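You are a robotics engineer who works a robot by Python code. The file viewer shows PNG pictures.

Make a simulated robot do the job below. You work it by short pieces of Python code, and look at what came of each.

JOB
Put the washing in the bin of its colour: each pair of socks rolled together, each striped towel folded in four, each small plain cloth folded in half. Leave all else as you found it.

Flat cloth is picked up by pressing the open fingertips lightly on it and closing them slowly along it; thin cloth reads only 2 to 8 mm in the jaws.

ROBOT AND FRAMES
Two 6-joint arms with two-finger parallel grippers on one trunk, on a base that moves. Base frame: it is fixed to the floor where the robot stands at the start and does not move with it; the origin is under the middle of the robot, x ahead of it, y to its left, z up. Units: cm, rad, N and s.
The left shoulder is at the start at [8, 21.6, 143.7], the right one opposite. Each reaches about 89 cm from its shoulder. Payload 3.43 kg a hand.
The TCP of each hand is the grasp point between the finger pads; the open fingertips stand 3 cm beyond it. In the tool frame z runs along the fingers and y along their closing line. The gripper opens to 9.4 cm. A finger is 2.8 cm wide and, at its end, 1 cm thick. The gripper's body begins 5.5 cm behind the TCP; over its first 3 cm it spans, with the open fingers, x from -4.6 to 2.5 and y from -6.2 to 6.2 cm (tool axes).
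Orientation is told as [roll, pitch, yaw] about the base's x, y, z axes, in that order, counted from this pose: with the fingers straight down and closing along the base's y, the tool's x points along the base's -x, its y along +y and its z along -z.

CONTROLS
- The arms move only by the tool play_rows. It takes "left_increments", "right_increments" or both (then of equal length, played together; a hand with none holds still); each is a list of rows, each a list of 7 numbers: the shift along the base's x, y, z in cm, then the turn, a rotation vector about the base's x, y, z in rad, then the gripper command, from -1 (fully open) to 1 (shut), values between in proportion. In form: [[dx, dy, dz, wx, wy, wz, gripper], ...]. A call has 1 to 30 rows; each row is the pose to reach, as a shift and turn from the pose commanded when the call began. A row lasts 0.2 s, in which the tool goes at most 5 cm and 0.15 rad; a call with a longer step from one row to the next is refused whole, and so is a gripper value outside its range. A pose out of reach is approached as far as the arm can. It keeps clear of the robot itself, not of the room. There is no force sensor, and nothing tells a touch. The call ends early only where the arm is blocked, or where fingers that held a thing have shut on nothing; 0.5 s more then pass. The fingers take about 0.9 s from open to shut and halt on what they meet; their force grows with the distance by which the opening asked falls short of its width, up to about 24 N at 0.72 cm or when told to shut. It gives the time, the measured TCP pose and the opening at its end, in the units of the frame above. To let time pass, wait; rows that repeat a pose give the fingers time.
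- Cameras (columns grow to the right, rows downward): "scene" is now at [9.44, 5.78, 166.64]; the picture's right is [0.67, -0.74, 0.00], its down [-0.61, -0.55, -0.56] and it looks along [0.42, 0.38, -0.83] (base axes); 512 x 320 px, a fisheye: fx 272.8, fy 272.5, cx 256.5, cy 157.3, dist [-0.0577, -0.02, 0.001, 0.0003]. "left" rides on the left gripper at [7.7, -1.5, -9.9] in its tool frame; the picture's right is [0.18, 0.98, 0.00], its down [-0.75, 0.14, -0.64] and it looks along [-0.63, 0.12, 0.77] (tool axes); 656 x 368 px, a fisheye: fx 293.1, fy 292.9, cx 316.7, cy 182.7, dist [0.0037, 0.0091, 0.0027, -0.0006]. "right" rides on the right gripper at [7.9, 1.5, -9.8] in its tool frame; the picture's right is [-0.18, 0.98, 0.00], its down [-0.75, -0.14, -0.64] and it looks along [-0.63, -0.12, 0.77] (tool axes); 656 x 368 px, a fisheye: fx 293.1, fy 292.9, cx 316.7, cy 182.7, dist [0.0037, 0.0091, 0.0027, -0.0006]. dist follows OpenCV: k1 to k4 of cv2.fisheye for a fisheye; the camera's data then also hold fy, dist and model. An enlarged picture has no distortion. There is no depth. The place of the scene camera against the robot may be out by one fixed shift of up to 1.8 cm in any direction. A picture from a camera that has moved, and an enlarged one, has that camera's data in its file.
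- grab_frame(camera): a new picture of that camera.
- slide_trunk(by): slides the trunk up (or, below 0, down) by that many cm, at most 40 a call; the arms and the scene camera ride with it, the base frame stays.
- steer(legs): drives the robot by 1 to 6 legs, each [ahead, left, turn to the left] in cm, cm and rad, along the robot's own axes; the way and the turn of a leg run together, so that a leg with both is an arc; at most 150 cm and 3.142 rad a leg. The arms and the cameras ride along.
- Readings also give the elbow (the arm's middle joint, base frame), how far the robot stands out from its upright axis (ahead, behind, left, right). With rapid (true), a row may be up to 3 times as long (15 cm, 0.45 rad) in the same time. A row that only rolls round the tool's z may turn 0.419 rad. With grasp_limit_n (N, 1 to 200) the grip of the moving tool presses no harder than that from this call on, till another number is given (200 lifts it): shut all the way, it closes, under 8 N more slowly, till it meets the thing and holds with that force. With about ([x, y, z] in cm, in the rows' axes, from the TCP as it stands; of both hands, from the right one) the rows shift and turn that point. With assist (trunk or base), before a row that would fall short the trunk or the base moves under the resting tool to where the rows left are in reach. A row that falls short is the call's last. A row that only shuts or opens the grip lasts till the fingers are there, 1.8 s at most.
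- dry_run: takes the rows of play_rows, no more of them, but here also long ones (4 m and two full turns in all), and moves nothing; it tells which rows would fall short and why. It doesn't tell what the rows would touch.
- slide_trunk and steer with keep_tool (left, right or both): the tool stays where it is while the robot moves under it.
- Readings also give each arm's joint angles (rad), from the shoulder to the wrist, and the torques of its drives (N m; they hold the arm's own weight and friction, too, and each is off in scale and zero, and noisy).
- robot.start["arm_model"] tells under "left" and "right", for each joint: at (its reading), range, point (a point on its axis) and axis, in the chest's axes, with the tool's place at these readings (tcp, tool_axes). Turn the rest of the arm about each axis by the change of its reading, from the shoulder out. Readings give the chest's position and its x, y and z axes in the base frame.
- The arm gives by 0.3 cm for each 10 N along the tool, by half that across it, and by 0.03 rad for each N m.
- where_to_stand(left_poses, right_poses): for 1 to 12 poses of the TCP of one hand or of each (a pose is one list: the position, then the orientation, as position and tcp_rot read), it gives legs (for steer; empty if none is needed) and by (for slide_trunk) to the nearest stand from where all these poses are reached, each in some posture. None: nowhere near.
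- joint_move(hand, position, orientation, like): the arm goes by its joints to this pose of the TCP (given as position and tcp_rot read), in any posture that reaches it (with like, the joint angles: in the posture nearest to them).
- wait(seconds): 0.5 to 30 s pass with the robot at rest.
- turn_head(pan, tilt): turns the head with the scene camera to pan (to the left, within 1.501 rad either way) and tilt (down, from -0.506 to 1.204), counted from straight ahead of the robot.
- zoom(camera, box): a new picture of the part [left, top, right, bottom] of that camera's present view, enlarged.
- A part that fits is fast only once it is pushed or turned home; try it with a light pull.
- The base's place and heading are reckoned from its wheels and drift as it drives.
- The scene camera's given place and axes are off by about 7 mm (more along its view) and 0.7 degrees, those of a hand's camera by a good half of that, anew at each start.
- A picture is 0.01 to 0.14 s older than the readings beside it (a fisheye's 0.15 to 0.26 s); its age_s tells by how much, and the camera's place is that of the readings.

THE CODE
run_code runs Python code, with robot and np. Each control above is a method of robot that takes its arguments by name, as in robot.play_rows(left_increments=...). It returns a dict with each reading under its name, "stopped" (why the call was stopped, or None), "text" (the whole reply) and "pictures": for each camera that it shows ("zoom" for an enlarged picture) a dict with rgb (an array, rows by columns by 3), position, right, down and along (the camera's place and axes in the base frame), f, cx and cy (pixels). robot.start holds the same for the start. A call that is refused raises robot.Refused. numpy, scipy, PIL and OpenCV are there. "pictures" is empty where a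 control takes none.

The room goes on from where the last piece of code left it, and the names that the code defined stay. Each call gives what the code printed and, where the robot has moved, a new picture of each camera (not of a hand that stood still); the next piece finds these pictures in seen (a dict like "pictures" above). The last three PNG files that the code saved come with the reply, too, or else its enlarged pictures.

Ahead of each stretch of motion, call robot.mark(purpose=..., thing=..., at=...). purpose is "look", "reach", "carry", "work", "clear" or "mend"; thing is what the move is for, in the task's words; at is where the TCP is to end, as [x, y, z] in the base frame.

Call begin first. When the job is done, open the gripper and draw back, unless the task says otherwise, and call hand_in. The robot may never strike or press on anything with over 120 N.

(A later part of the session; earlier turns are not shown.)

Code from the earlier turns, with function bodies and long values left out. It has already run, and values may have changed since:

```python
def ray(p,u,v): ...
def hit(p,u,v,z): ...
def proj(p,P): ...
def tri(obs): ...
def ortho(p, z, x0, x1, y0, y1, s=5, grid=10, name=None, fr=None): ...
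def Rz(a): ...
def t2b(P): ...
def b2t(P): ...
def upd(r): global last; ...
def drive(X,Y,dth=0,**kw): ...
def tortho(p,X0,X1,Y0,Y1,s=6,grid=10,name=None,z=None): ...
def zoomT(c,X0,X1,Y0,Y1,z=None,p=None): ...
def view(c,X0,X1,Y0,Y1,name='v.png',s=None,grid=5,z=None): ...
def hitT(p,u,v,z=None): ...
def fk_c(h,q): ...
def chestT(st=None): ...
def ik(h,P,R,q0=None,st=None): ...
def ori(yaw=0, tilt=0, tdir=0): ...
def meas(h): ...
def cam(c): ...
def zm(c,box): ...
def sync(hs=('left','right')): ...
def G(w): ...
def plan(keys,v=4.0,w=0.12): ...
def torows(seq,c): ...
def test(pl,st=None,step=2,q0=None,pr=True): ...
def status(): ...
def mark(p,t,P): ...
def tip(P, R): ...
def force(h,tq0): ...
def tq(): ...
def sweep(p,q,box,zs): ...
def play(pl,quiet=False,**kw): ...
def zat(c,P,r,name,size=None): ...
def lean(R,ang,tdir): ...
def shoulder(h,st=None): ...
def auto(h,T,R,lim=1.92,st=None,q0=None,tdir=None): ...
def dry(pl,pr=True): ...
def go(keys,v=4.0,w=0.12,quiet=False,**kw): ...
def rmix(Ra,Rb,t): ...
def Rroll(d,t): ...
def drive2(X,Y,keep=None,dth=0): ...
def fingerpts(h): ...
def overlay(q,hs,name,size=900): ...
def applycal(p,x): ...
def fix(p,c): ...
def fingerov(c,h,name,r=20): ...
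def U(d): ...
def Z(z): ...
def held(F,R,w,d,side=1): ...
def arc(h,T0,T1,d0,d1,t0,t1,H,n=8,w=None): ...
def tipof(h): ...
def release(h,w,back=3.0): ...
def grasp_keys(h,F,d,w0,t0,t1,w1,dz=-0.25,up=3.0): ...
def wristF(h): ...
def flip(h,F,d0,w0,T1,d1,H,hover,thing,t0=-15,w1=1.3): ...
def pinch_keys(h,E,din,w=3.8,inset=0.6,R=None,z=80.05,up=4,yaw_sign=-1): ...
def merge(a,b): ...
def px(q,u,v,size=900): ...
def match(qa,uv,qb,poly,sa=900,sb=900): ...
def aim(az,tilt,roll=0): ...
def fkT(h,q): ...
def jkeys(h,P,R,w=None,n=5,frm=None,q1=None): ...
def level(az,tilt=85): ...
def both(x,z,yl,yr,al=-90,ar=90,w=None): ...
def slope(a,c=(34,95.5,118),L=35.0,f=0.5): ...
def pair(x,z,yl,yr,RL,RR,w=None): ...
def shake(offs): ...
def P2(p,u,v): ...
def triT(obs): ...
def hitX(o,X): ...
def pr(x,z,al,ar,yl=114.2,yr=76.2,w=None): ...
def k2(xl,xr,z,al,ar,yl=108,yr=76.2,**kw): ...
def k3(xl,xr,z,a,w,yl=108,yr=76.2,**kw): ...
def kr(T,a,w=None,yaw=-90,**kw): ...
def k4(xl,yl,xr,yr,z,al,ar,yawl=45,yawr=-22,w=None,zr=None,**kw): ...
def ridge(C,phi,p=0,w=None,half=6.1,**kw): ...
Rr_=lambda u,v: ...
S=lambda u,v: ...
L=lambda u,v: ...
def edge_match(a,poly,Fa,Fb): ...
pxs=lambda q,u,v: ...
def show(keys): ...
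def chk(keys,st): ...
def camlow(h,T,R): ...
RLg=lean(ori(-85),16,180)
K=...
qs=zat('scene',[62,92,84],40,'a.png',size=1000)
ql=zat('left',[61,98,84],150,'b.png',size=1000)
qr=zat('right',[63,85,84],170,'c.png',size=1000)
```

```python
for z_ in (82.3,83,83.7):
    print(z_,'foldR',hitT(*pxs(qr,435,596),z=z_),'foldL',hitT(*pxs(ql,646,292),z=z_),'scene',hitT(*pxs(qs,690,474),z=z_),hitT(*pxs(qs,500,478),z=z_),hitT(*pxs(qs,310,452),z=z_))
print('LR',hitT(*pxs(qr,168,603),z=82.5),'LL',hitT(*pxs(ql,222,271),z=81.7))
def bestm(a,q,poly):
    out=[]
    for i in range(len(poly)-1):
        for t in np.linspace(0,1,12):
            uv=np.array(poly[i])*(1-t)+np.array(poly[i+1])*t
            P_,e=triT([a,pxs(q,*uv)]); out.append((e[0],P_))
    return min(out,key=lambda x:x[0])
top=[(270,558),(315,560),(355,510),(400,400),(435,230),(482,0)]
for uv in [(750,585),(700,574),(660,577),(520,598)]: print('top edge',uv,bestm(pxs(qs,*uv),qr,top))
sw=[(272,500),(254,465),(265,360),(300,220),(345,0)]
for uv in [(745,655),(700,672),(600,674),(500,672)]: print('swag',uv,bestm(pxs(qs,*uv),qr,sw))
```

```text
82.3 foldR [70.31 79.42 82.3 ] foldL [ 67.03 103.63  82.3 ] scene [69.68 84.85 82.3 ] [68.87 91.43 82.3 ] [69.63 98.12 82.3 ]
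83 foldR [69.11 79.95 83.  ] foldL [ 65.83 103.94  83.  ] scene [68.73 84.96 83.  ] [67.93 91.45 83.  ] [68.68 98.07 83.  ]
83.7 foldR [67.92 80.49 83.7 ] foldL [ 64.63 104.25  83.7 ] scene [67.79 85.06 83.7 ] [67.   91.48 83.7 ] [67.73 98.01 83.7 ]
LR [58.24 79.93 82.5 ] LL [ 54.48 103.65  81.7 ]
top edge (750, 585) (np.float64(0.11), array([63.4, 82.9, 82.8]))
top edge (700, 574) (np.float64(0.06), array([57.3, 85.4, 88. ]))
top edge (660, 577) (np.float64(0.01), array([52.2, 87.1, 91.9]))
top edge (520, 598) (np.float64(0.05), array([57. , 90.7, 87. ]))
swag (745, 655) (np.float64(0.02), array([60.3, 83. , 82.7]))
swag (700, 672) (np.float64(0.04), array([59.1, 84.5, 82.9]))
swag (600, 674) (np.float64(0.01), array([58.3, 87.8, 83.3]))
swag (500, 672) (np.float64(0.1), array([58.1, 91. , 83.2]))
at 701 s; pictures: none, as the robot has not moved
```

```python
K=[k4(56.2,102.0,59.1,81.4,84.8,37,35,-85,-60,w=0,zr=84.8,n=2),
   k4(55.9,102.0,58.8,81.8,85.0,37,35,-85,-60,w=2.2,zr=85.0,n=3),
   {'n':1},
   k4(53.2,102.2,55.8,81.9,86.2,35,33,-85,-60,w=2.2,zr=86.2,n=4),
   k4(50,103.5,52,81.5,91,35,33,-85,-60,w=2.6,zr=91,n=2),
   k4(42,109,42,75,95,42,42,-80,-50,w=4.4,zr=95),
   k4(36,113,36,71,96,46,46,-70,-40,w=4.4,zr=96)]
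mark('clear','red cloth',K[-1]['left'][0])
go(K)
qs=zat('scene',[61,92,84],38,'a.png',size=1000)
view('scene',42,76,74,120,'b.png',z=83)
qr=zat('right',[61,92,83],85,'c.png',size=1000)
```

```text
left at [ 33.85 112.99  98.04] err [ 0.01 -0.01 -0.04] rot err 0.003 w 4.38 tq [-0.01, 11.81, 5.22, -0.08, 0.82, -0.1]
right at [33.92 70.94 98.05] err [ 0.08 -0.06 -0.03] rot err 0.006 w 4.41 tq [-0.41, 12.47, 6.29, -0.22, 1.0, 0.02]
chest [-21.25  92.47 120.35] clock 705.1
at 705 s; pictures: scene, right, left, a.png, b.png, c.png
```

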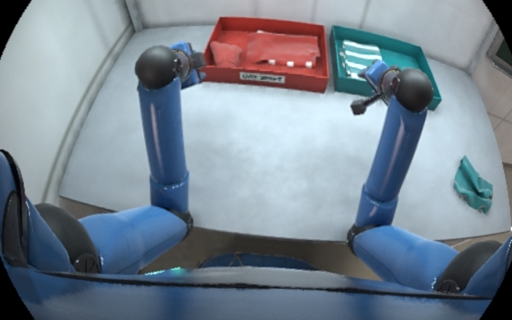

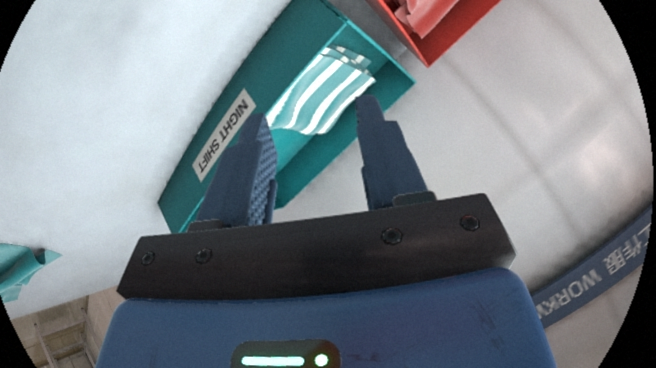

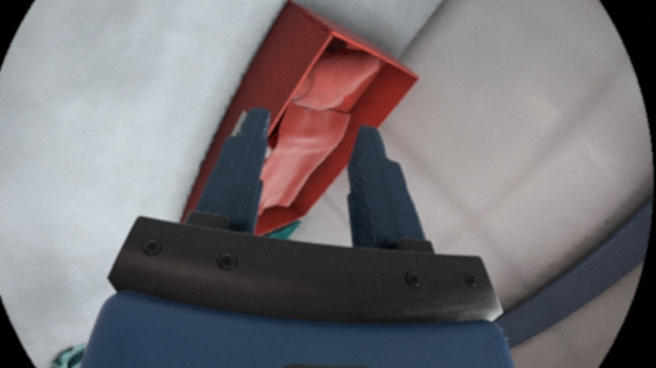

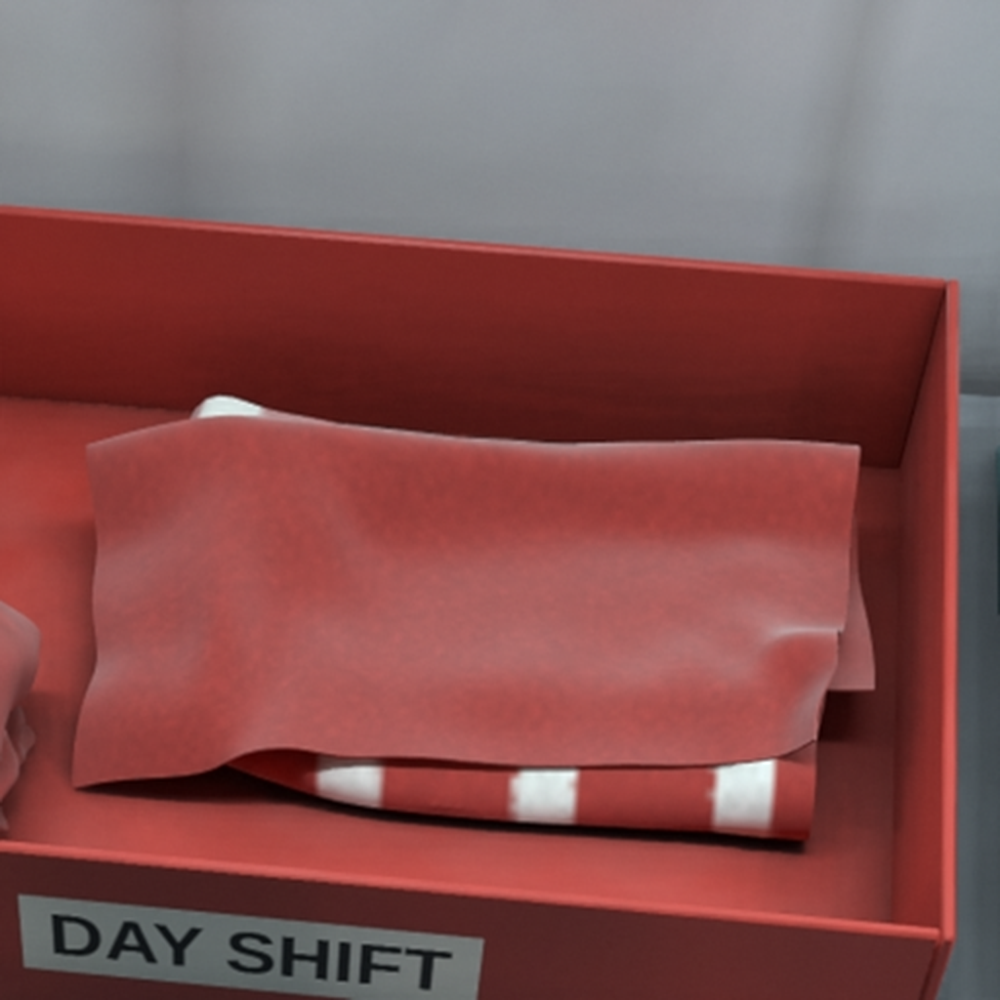

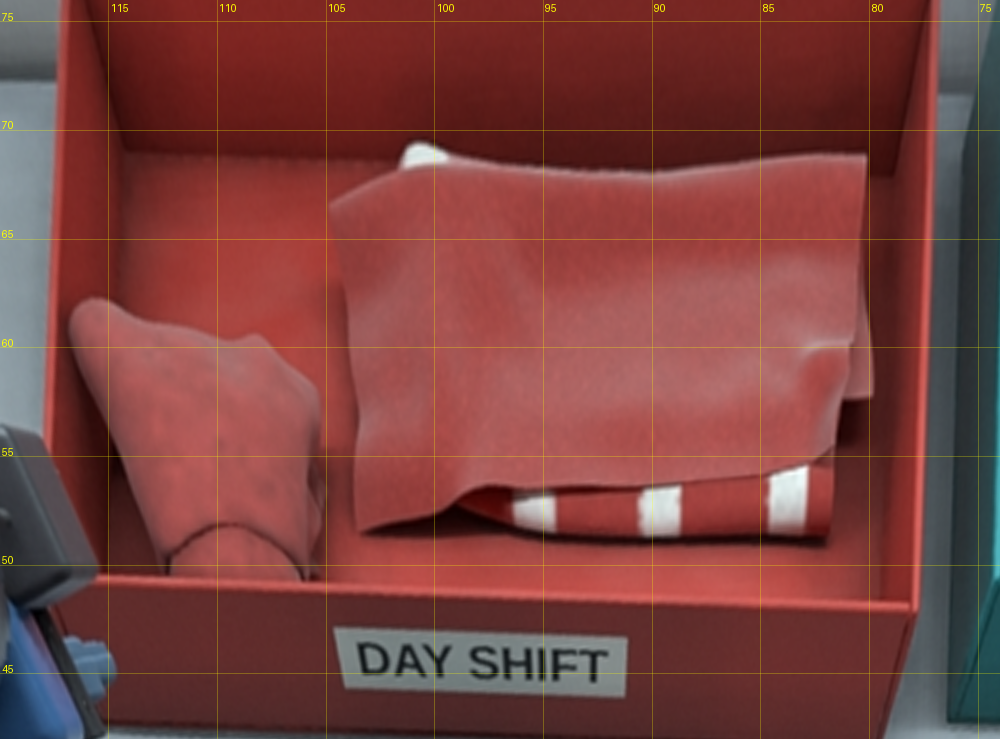

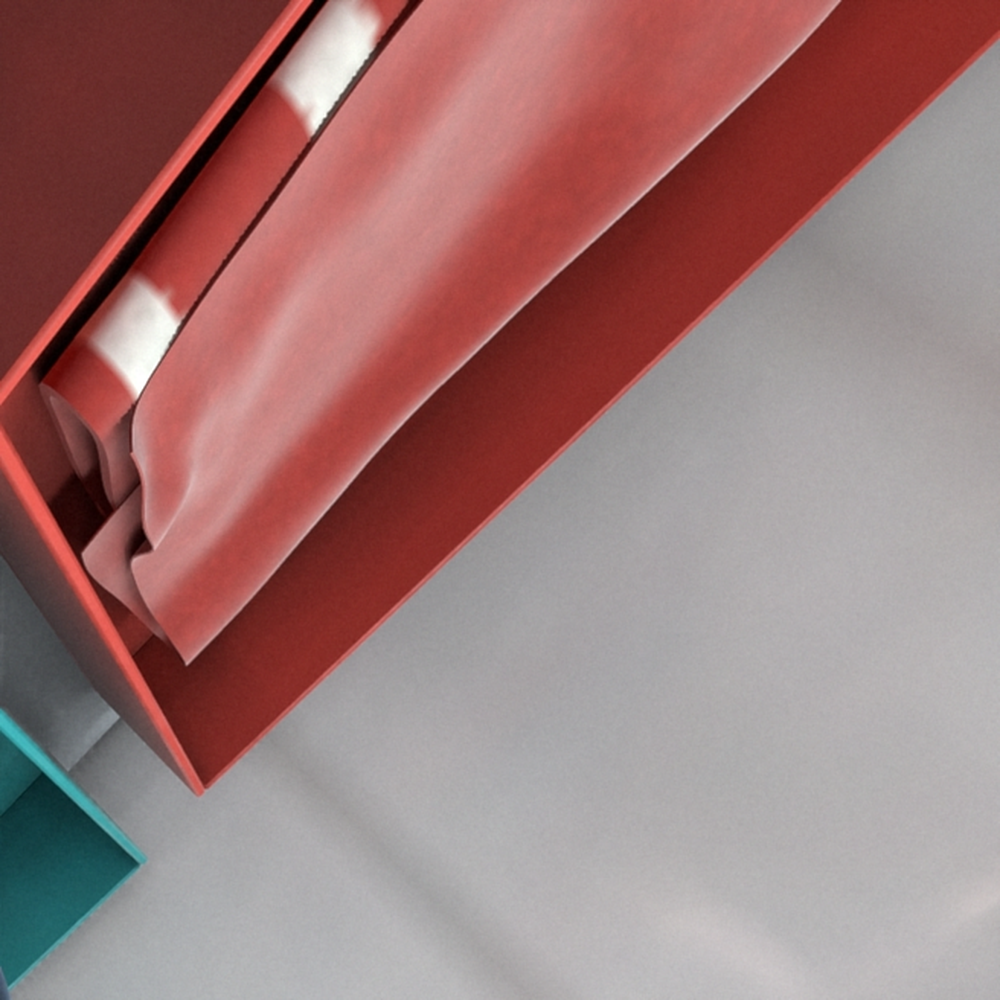

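```python
ql=zat('left',[61,92,83],70,'c.png',size=1000)
print('R top',triT([pxs(qs,815,742),pxs(qr,132,455)]),'LR',triT([pxs(qs,874,690),pxs(qr,82,555)]),'foldR',triT([pxs(qs,860,447),pxs(qr,187,665)]))
print('start pos',b2t(np.array([0,0,0.])))
mark('reach','teal cloth',np.array([25,25,100.]))
upd(robot.slide_trunk(by=20)); sync()
drive2(-30,40)
view('scene',0,45,0,55,'a.png')
qs=zat('scene',[18,25,81],34,'b.png',size=1000)
```

```text
R top (array([54.4, 81.8, 83.8]), array([0.02, 0.02])) LR (array([58.2, 79.7, 82.6]), array([0.01, 0.01])) foldR (array([67.3, 80.4, 84. ]), array([0.07, 0.07]))
start pos [-41.29  -0.27   0.  ]
left at [ 25.41  59.88 118.03] err [0. 0. 0.] rot err 0.000 w 4.38 tq [0.47, 11.47, 5.43, 0.05, 0.93, -0.06]
right at [ 25.45  17.86 118.12] err [0. 0. 0.] rot err 0.000 w 4.41 tq [0.12, 12.23, 6.51, -0.17, 1.11, -0.06]
chest [-29.76  39.39 140.36] clock 712.6
at 713 s; pictures: scene, right, left, c.png, a.png, b.png
```

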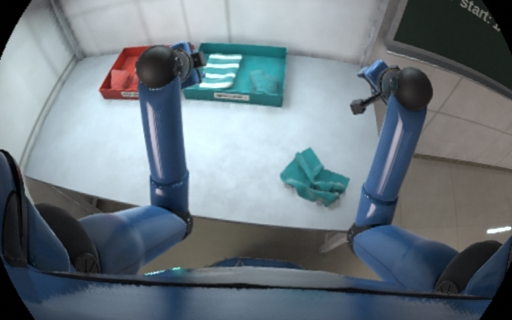

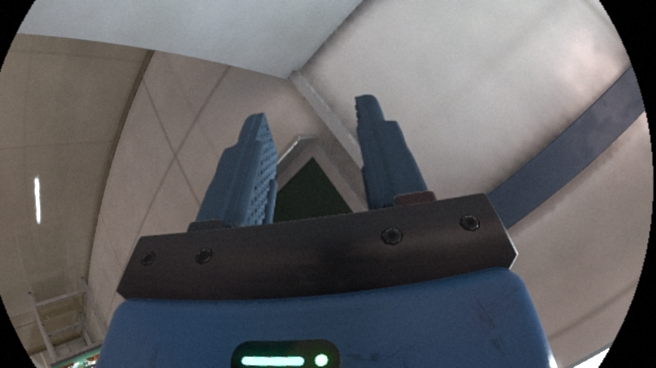

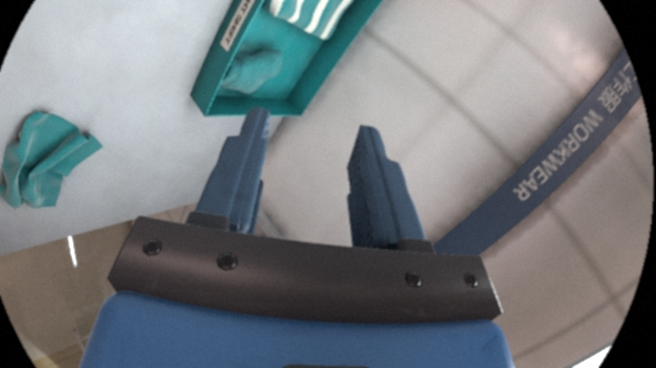

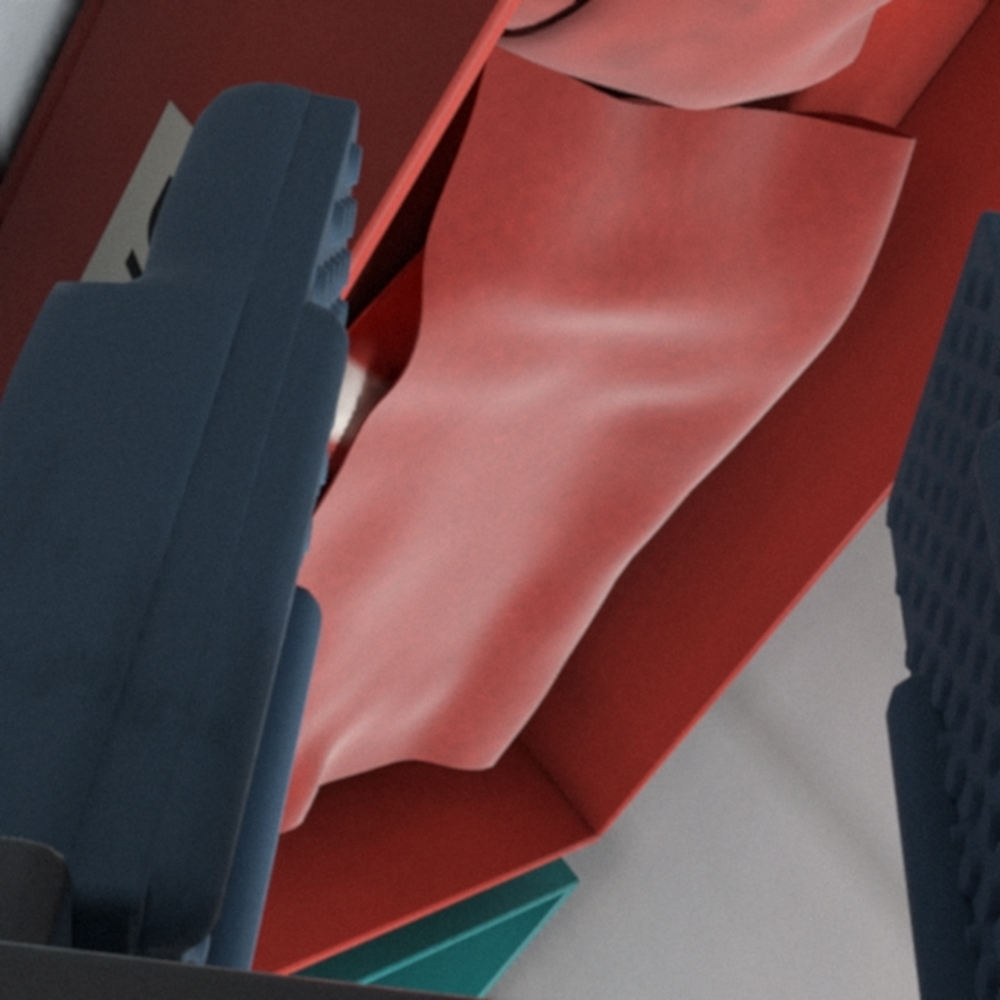

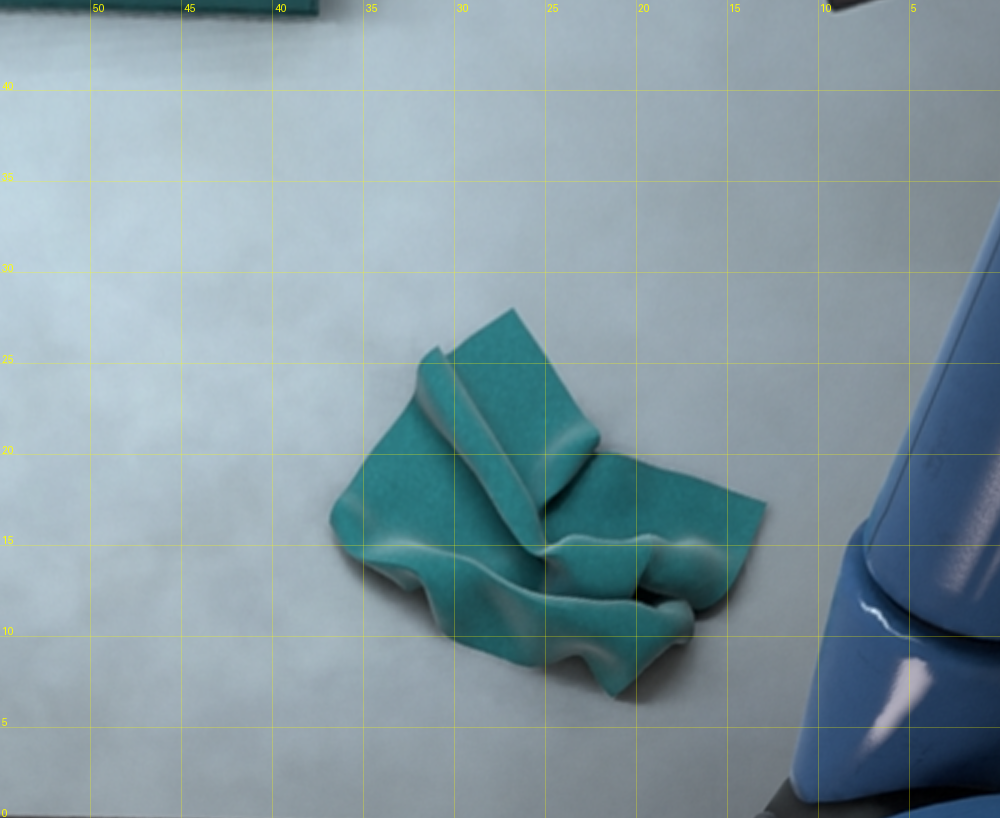

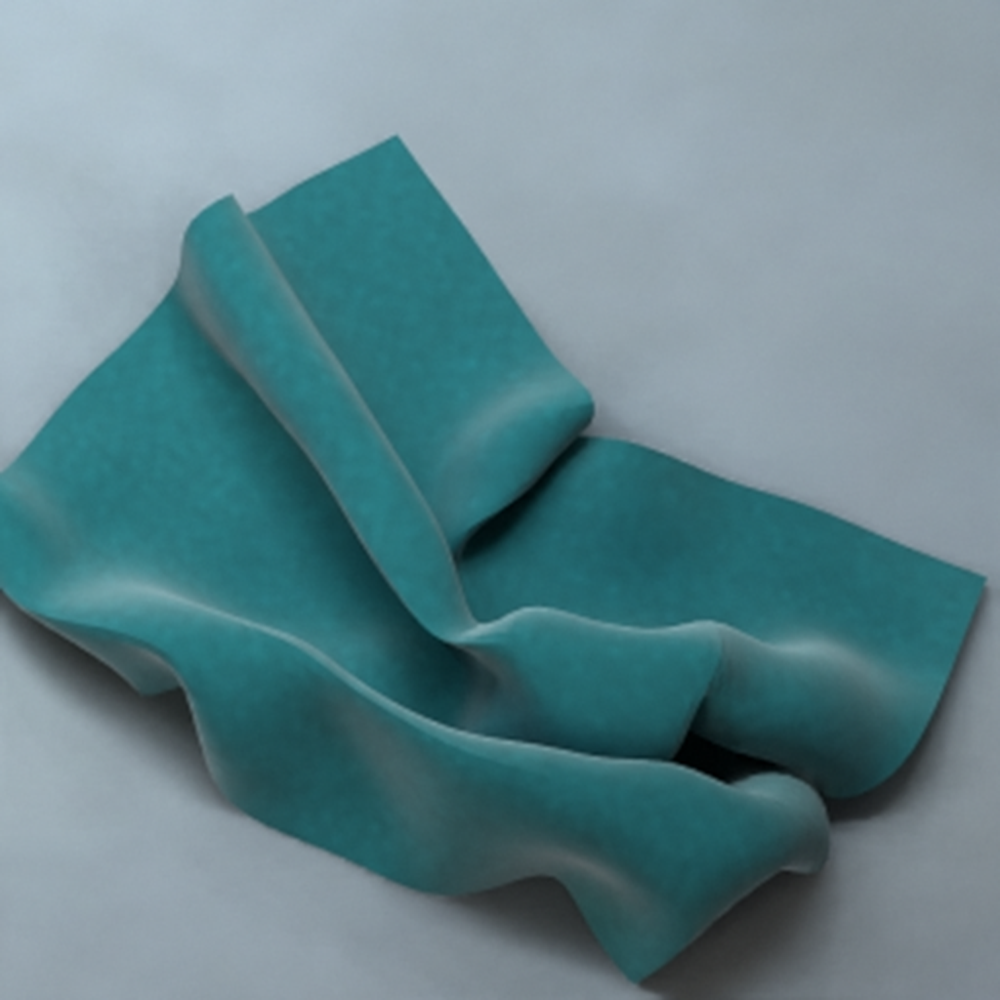

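```python
ql=zat('left',[20,23,80.5],55,'a.png',size=1000)
view('scene',42,76,34,80,'b.png',z=82.5)
ql2=zat('left',[58,52,82],75,'c.png',size=1000)
for uv in [(396,134),(986,578),(550,350),(255,212),(740,480),(945,680)]:
    print(uv,hitT(*pxs(qs,*uv),z=80.15))
```

```text
(396, 134) [27.99 26.81 80.15]
(986, 578) [17.24 12.85 80.15]
(550, 350) [22.29 23.03 80.15]
(255, 212) [25.43 30.29 80.15]
(740, 480) [19.24 18.55 80.15]
(945, 680) [14.56 13.97 80.15]
at 713 s; pictures: a.png, b.png, c.png
```

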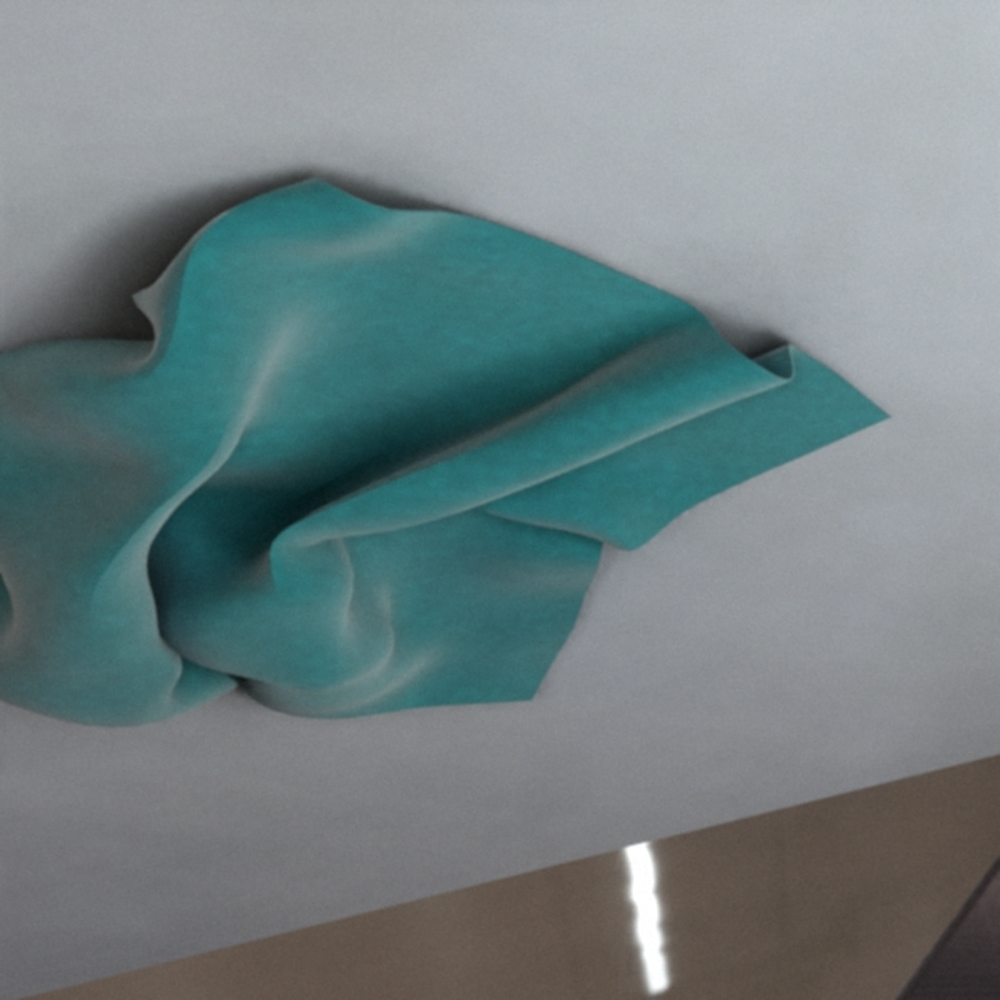

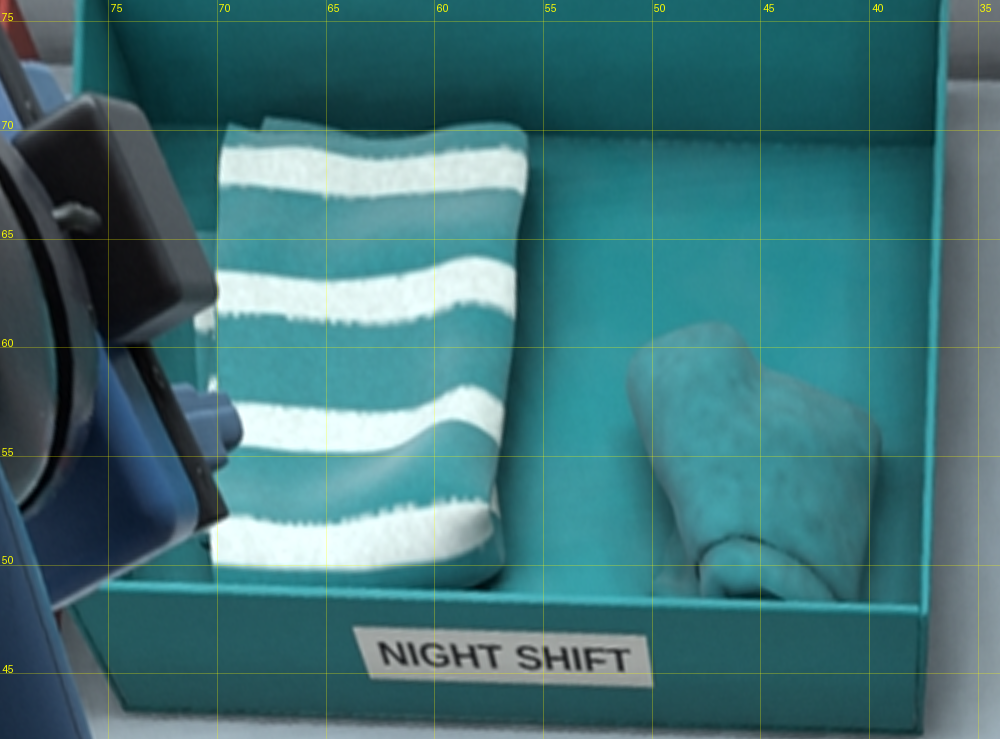

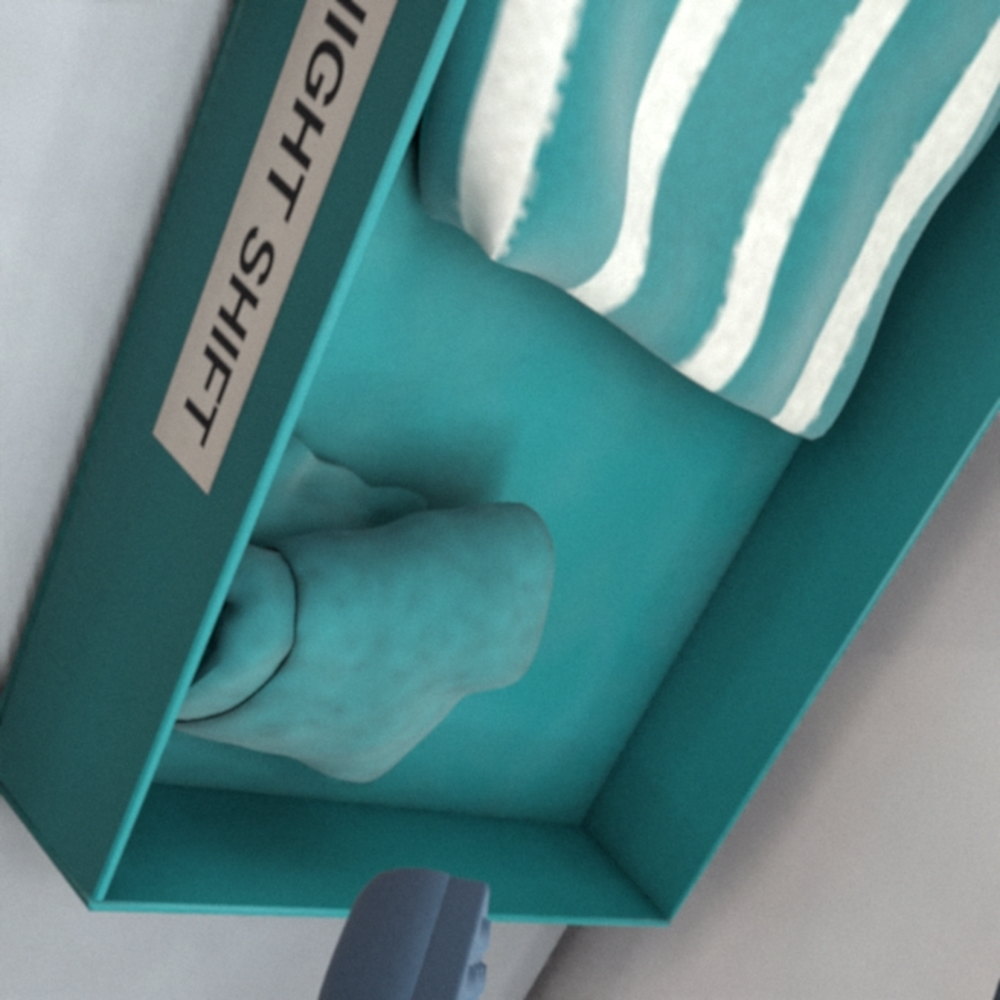

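```python
print('E1',triT([pxs(qs,396,134),pxs(ql,891,418)]),'E2',triT([pxs(qs,986,578),pxs(ql,531,700)]))
print('ridge end',triT([pxs(qs,233,194),pxs(ql,793,378)]),'ridge foot',hitT(*pxs(ql,790,344),z=80.15))
E1=np.array([27.99,26.81]);E2=np.array([17.24,12.85])
eL=E1+1.8*U(215)[:2]; eR=E2+1.8*U(71)[:2]
RLp=ori(-144); RRp=ori(70)
kl_=pinch_keys('left',eL,126,w=3.0,inset=0.25,R=RLp,z=80.0,up=4)
kr_=pinch_keys('right',eR,160,w=3.0,inset=0.25,R=RRp,z=80.0,up=4)
K=merge(kl_,kr_); show(K)
for zc in (140.4,137,135):
    print(zc); chk([K[0],K[1],K[3]],(-29.76,39.39,zc))
```

```text
E1 (array([27.9, 26.8, 80. ]), array([0.11, 0.11])) E2 (array([17. , 13. , 80.2]), array([0.18, 0.18]))
ridge end (array([24.6, 31.2, 82.3]), array([0.12, 0.12])) ridge foot [24.9  30.94 80.15]
l tip [25.49 27.19 84.  ] z [ 0.  0. -1.] y [ 0.59 -0.81  0.  ] w 3.0 | r tip [16.18 15.15 84.  ] z [ 0.  0. -1.] y [-0.94  0.34  0.  ] w 3.0 |  {'n': 1}
l tip [25.49 27.19 80.  ] z [ 0.  0. -1.] y [ 0.59 -0.81  0.  ] w 3.0 | r tip [16.18 15.15 80.  ] z [ 0.  0. -1.] y [-0.94  0.34  0.  ] w 3.0 |  {'n': 3}
 {'n': 1}
l tip [24.84 28.08 80.  ] z [ 0.  0. -1.] y [ 0.59 -0.81  0.  ] w 0 | r tip [15.15 15.53 80.  ] z [ 0.  0. -1.] y [-0.94  0.34  0.  ] w 0 |  {'n': 6}
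 {'n': 2}
140.4
    l e0.00 q4 0.66 q6 -1.41 q7 -1.89| r e0.00 q4 1.71 q6 -1.78 q7 -1.29| 
    l e0.37 q4 0.22 q6 -1.11 q7 -1.89| r e0.00 q4 1.59 q6 -1.66 q7 -1.29| 
    l e0.00 q4 0.45 q6 -1.24 q7 -1.90| r e0.00 q4 1.62 q6 -1.66 q7 -1.28| 
137
    l e0.00 q4 0.84 q6 -1.55 q7 -1.89| r e0.00 q4 1.80 q6 -1.88 q7 -1.29| 
    l e0.00 q4 0.62 q6 -1.38 q7 -1.89| r e0.00 q4 1.69 q6 -1.76 q7 -1.29| 
    l e0.00 q4 0.73 q6 -1.43 q7 -1.90| r e0.00 q4 1.73 q6 -1.77 q7 -1.28| 
135
    l e0.00 q4 0.92 q6 -1.62 q7 -1.89| r e0.00 q4 1.85 q6 -1.95 q7 -1.29| 
    l e0.00 q4 0.74 q6 -1.47 q7 -1.89| r e0.00 q4 1.75 q6 -1.82 q7 -1.29| 
    l e0.00 q4 0.84 q6 -1.51 q7 -1.90| r e0.00 q4 1.78 q6 -1.83 q7 -1.28|
at 713 s; pictures: none, as the robot has not moved
```

```python
mark('reach','teal cloth',K[1]['left'][0])
upd(robot.slide_trunk(by=-3.5)); sync()
KP=K
A_=[k4(26,44,22,16.5,100,24,30,-108,15,w=3.6),k4(25.6,31,17.5,15.4,89,6,13,-138,60,w=3.0),KP[0]]
A_[-1]=dict(A_[-1]); A_[-1].pop('n',None)
go(A_,v=4.2,w=0.145)
ql=zat('left',[26,27.5,80.5],90,'a.png',size=1000)
qr=zat('right',[16.5,14.5,80.5],90,'b.png',size=1000)
for nm,q_,P_ in (('E1',ql,[*E1,80.1]),('E2',qr,[*E2,80.1])):
    print(nm,proj(q_,np.array(P_)) , q_['rgb'].shape)
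```

```text
left at [25.56 27.3  86.93] err [ 0.07  0.11 -0.07] rot err 0.003 w 3.08 tq [0.64, 19.1, 7.09, 0.01, 0.04, -0.08]
right at [16.34 15.3  86.89] err [ 0.16  0.15 -0.11] rot err 0.003 w 3.07 tq [0.16, 10.31, 9.34, -0.12, -0.04, -0.04]
chest [-29.77  39.33 136.82] clock 717.8
E1 [[-114.16 1061.41]] (656, 656, 3)
E2 [[ 24170.98 -20265.98]] (656, 656, 3)
at 718 s; pictures: scene, right, left, a.png, b.png
```

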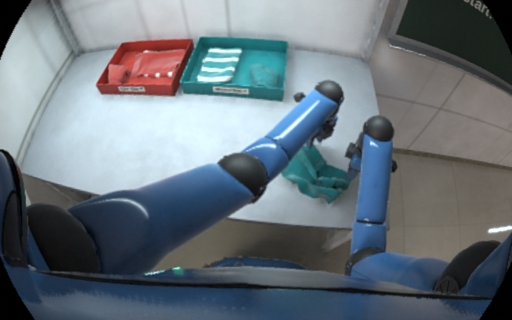

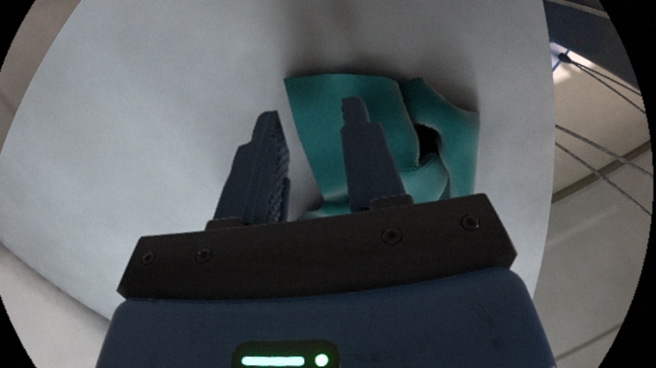

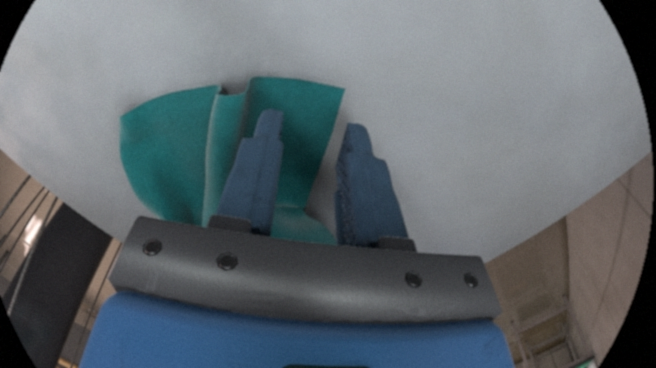

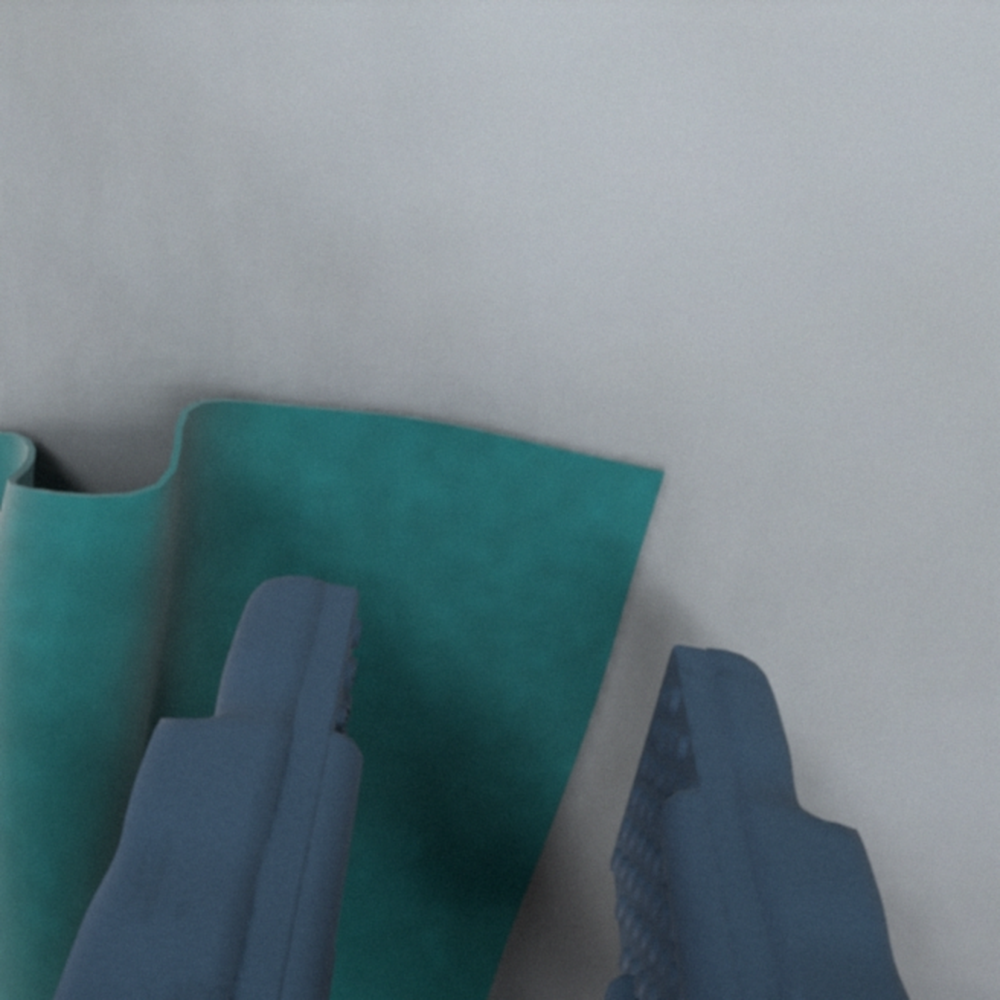

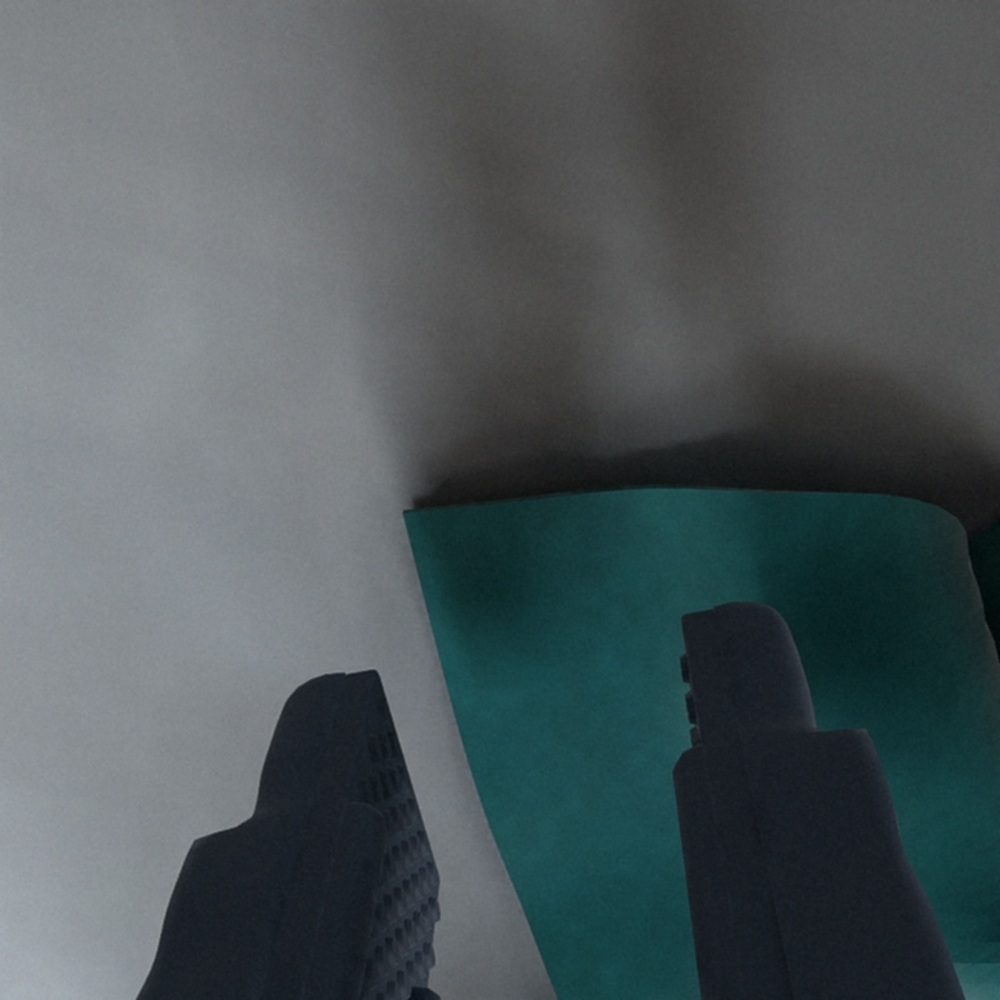

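```python
a1=hitT(*pxs(ql,664,471),z=80.12); a2=hitT(*pxs(ql,560,800),z=80.12); a3=hitT(*pxs(ql,380,413),z=80.12)
b1=hitT(*pxs(qr,404,511),z=80.2); b2=hitT(*pxs(qr,495,840),z=80.12)
print(a1,a2,a3,b1,b2)
ua=(a2-a1)[:2]/np.linalg.norm((a2-a1)[:2]); ub=(b2-b1)[:2]/np.linalg.norm((b2-b1)[:2])
print(np.degrees(np.arctan2(ua[1],ua[0])),np.degrees(np.arctan2(ub[1],ub[0])))
eL=a1[:2]+1.7*ua; eR=b1[:2]+1.7*ub
kl_=pinch_keys('left',eL,126,w=3.07,inset=0.35,R=RLp,z=80.0,up=4)
kr_=pinch_keys('right',eR,160,w=3.07,inset=0.35,R=RRp,z=80.0,up=4)
K=merge(kl_,kr_)[1:]; show(K)
mark('reach','teal cloth',K[0]['left'][0])
go(K)
ql=zat('left',tipof('left'),90,'a.png',size=1000)
qr=zat('right',tipof('right'),90,'b.png',size=1000)
```

```text
[28.05 26.87 80.12] [23.91 24.19 80.12] [26.06 29.7  80.12] [17.36 13.21 80.2 ] [19.01 17.9  80.12]
-147.119822096806 70.5872604278216
l tip [25.51 27.47 80.  ] z [ 0.  0. -1.] y [ 0.59 -0.81  0.  ] w 3.07 | r tip [16.15 15.45 80.  ] z [ 0.  0. -1.] y [-0.94  0.34  0.  ] w 3.07 |  {'n': 3}
 {'n': 1}
l tip [24.85 28.39 80.  ] z [ 0.  0. -1.] y [ 0.59 -0.81  0.  ] w 0 | r tip [15.08 15.84 80.  ] z [ 0.  0. -1.] y [-0.94  0.34  0.  ] w 0 |  {'n': 6}
 {'n': 2}
left at [24.91 28.41 83.19] err [0.07 0.02 0.19] rot err 0.009 w 0.0 tq [0.26, 15.27, 5.07, 0.05, 0.0, -0.05]
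right at [15.3  16.   83.15] err [0.21 0.16 0.15] rot err 0.004 w 0.0 tq [-0.36, 7.41, 6.55, 0.12, -0.28, -0.07]
chest [-29.89  39.35 136.82] clock 721.7
at 722 s; pictures: scene, right, left, a.png, b.png
```

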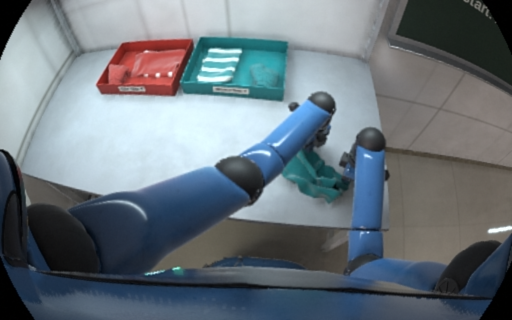

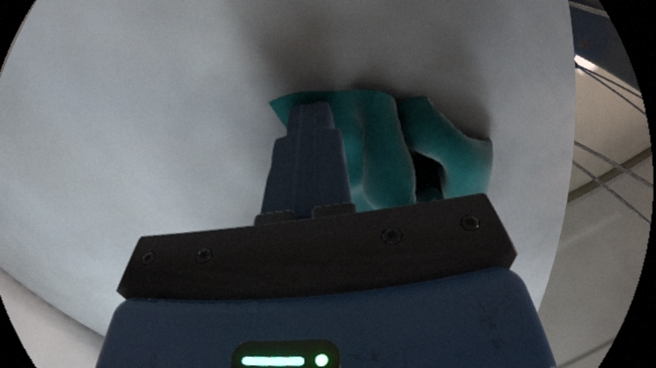

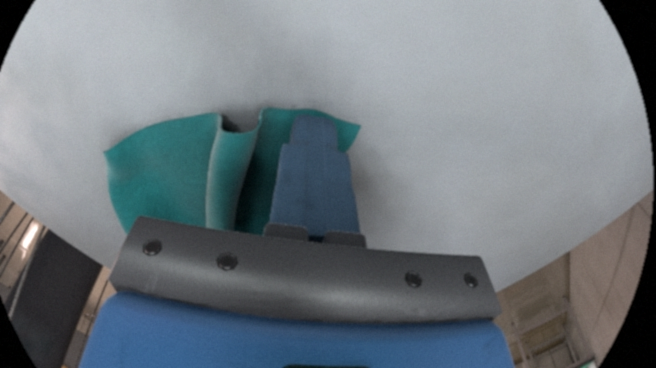

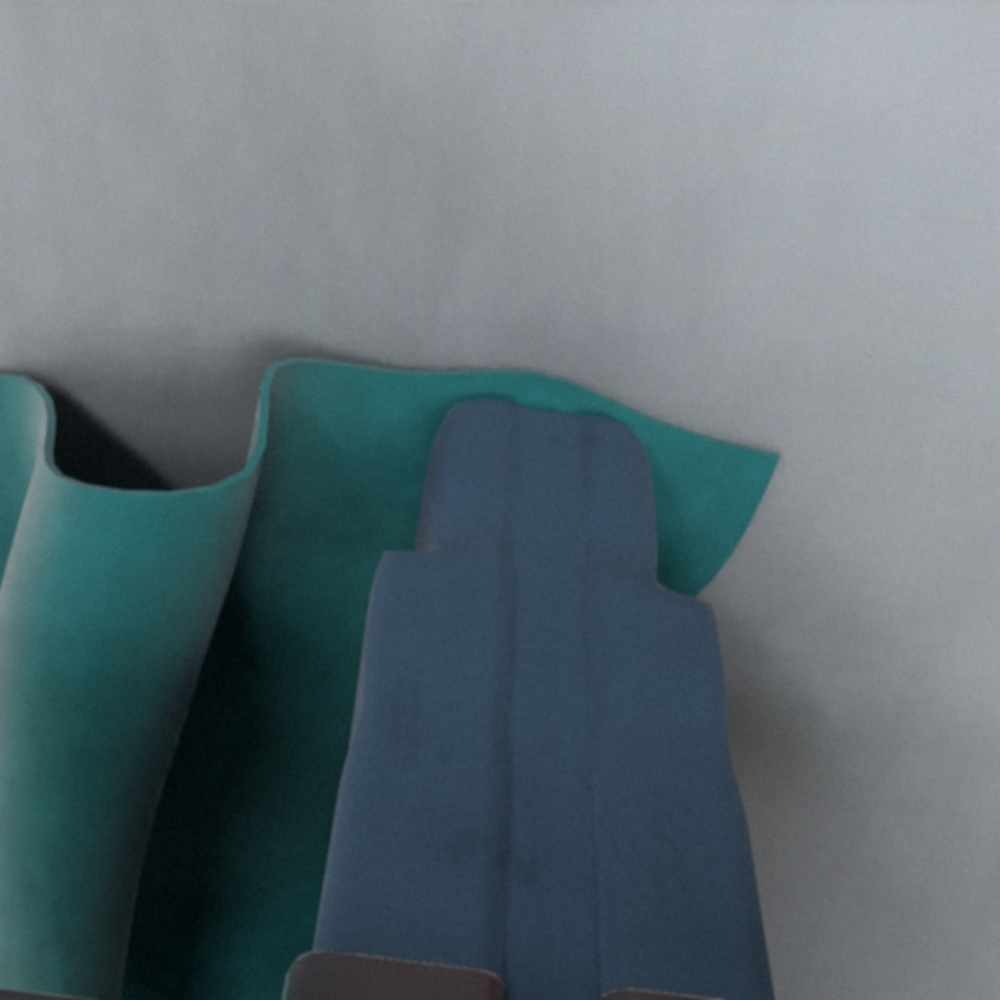

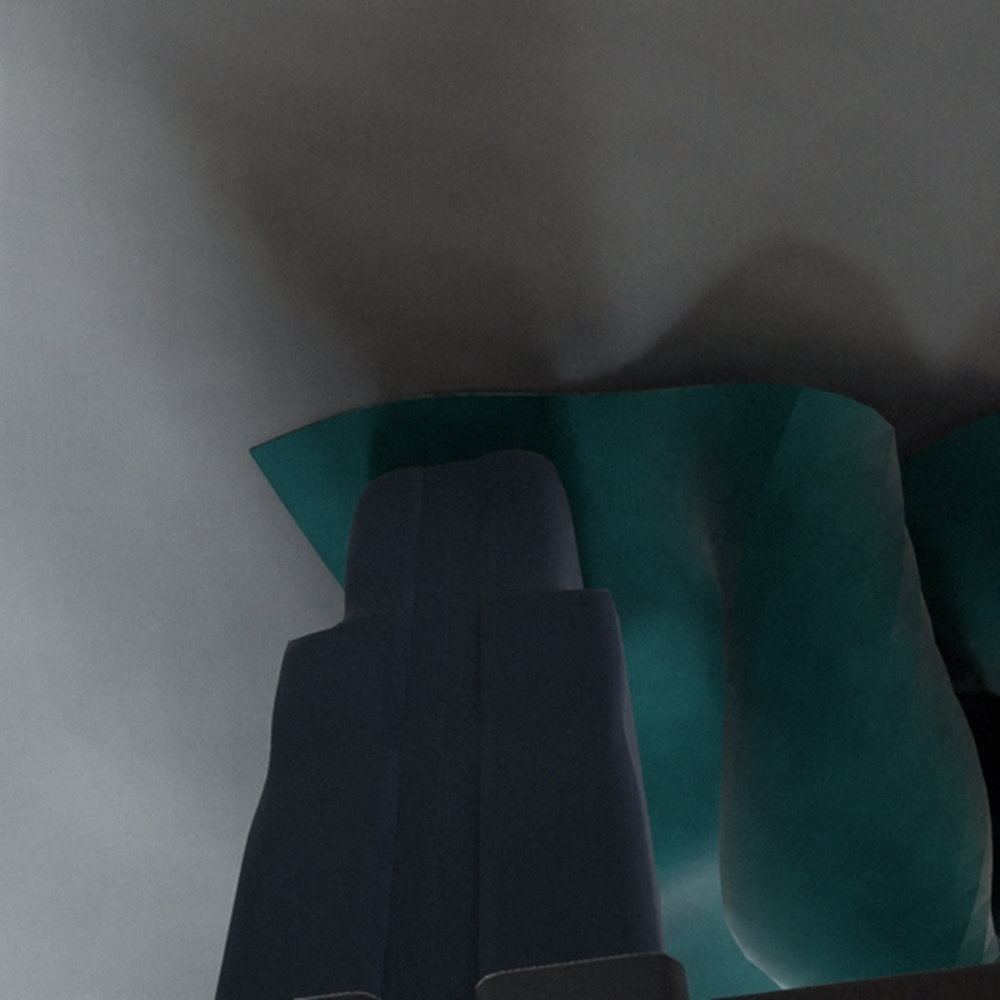

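```python
a1=hitT(*pxs(ql,780,455),z=80.2); b1=hitT(*pxs(qr,250,450),z=80.3)
print(a1,b1, hitT(*pxs(ql,700,595),z=80.15), hitT(*pxs(ql,275,360),z=80.15), hitT(*pxs(qr,345,590),z=80.15))
RLp=ori(-98); RRp=ori(23)
cL=a1[:2]+3.1*U(172)[:2]; cR=b1[:2]+3.1*U(113)[:2]
TL,TR=tipof('left'),tipof('right')
K=[{'left':(tip(TL+Z*1.6 if np.ndim(Z) else TL+np.array([0,0,1.6]),ori(-144)),ori(-144),0),'right':(tip(TR+np.array([0,0,1.6]),ori(70)),ori(70),0),'n':1},
   {'left':(tip(np.array([*cL,83.2]),RLp),RLp,4.8),'right':(tip(np.array([*cR,83.2]),RRp),RRp,4.8)}]
show(K)
pl=plan(K,w=0.145); dry(pl)
```

```text
[27.46 27.28 80.2 ] [16.53 13.58 80.3 ] [25.83 26.53 80.15] [24.63 31.3  80.15] [16.66 15.36 80.15]
l tip [24.85 28.39 81.6 ] z [ 0.  0. -1.] y [ 0.59 -0.81  0.  ] w 0 | r tip [15.08 15.84 81.6 ] z [ 0.  0. -1.] y [-0.94  0.34  0.  ] w 0 |  {'n': 1}
l tip [24.39 27.71 83.2 ] z [ 0.  0. -1.] y [ 0.99 -0.14  0.  ] w 4.8 | r tip [15.31 16.43 83.2 ] z [ 0.  0. -1.] y [-0.39  0.92  0.  ] w 4.8 |  {}
7 rows: every row is in reach
at 722 s; pictures: scene
```

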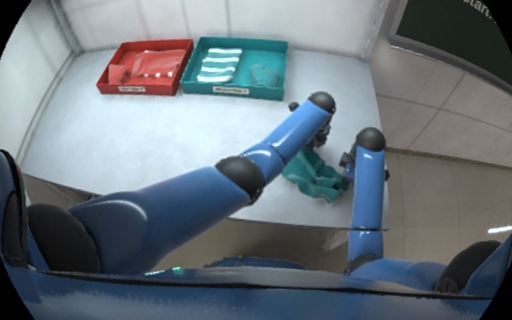

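```python
mark('mend','teal cloth',K[-1]['left'][0])
play(pl)
ql=zat('left',[25,27.5,80.5],100,'a.png',size=1000)
qr=zat('right',[16,15.5,80.5],100,'b.png',size=1000)
```

```text
left at [24.39 27.83 86.13] err [ 0.    0.11 -0.07] rot err 0.003 w 4.81 tq [0.7, 19.26, 7.01, 0.02, 0.07, -0.09]
right at [15.48 16.61 86.08] err [ 0.17  0.17 -0.12] rot err 0.005 w 4.77 tq [0.36, 9.4, 8.87, -0.08, -0.09, -0.09]
chest [-29.77  39.32 136.82] clock 723.7
at 724 s; pictures: scene, right, left, a.png, b.png
```

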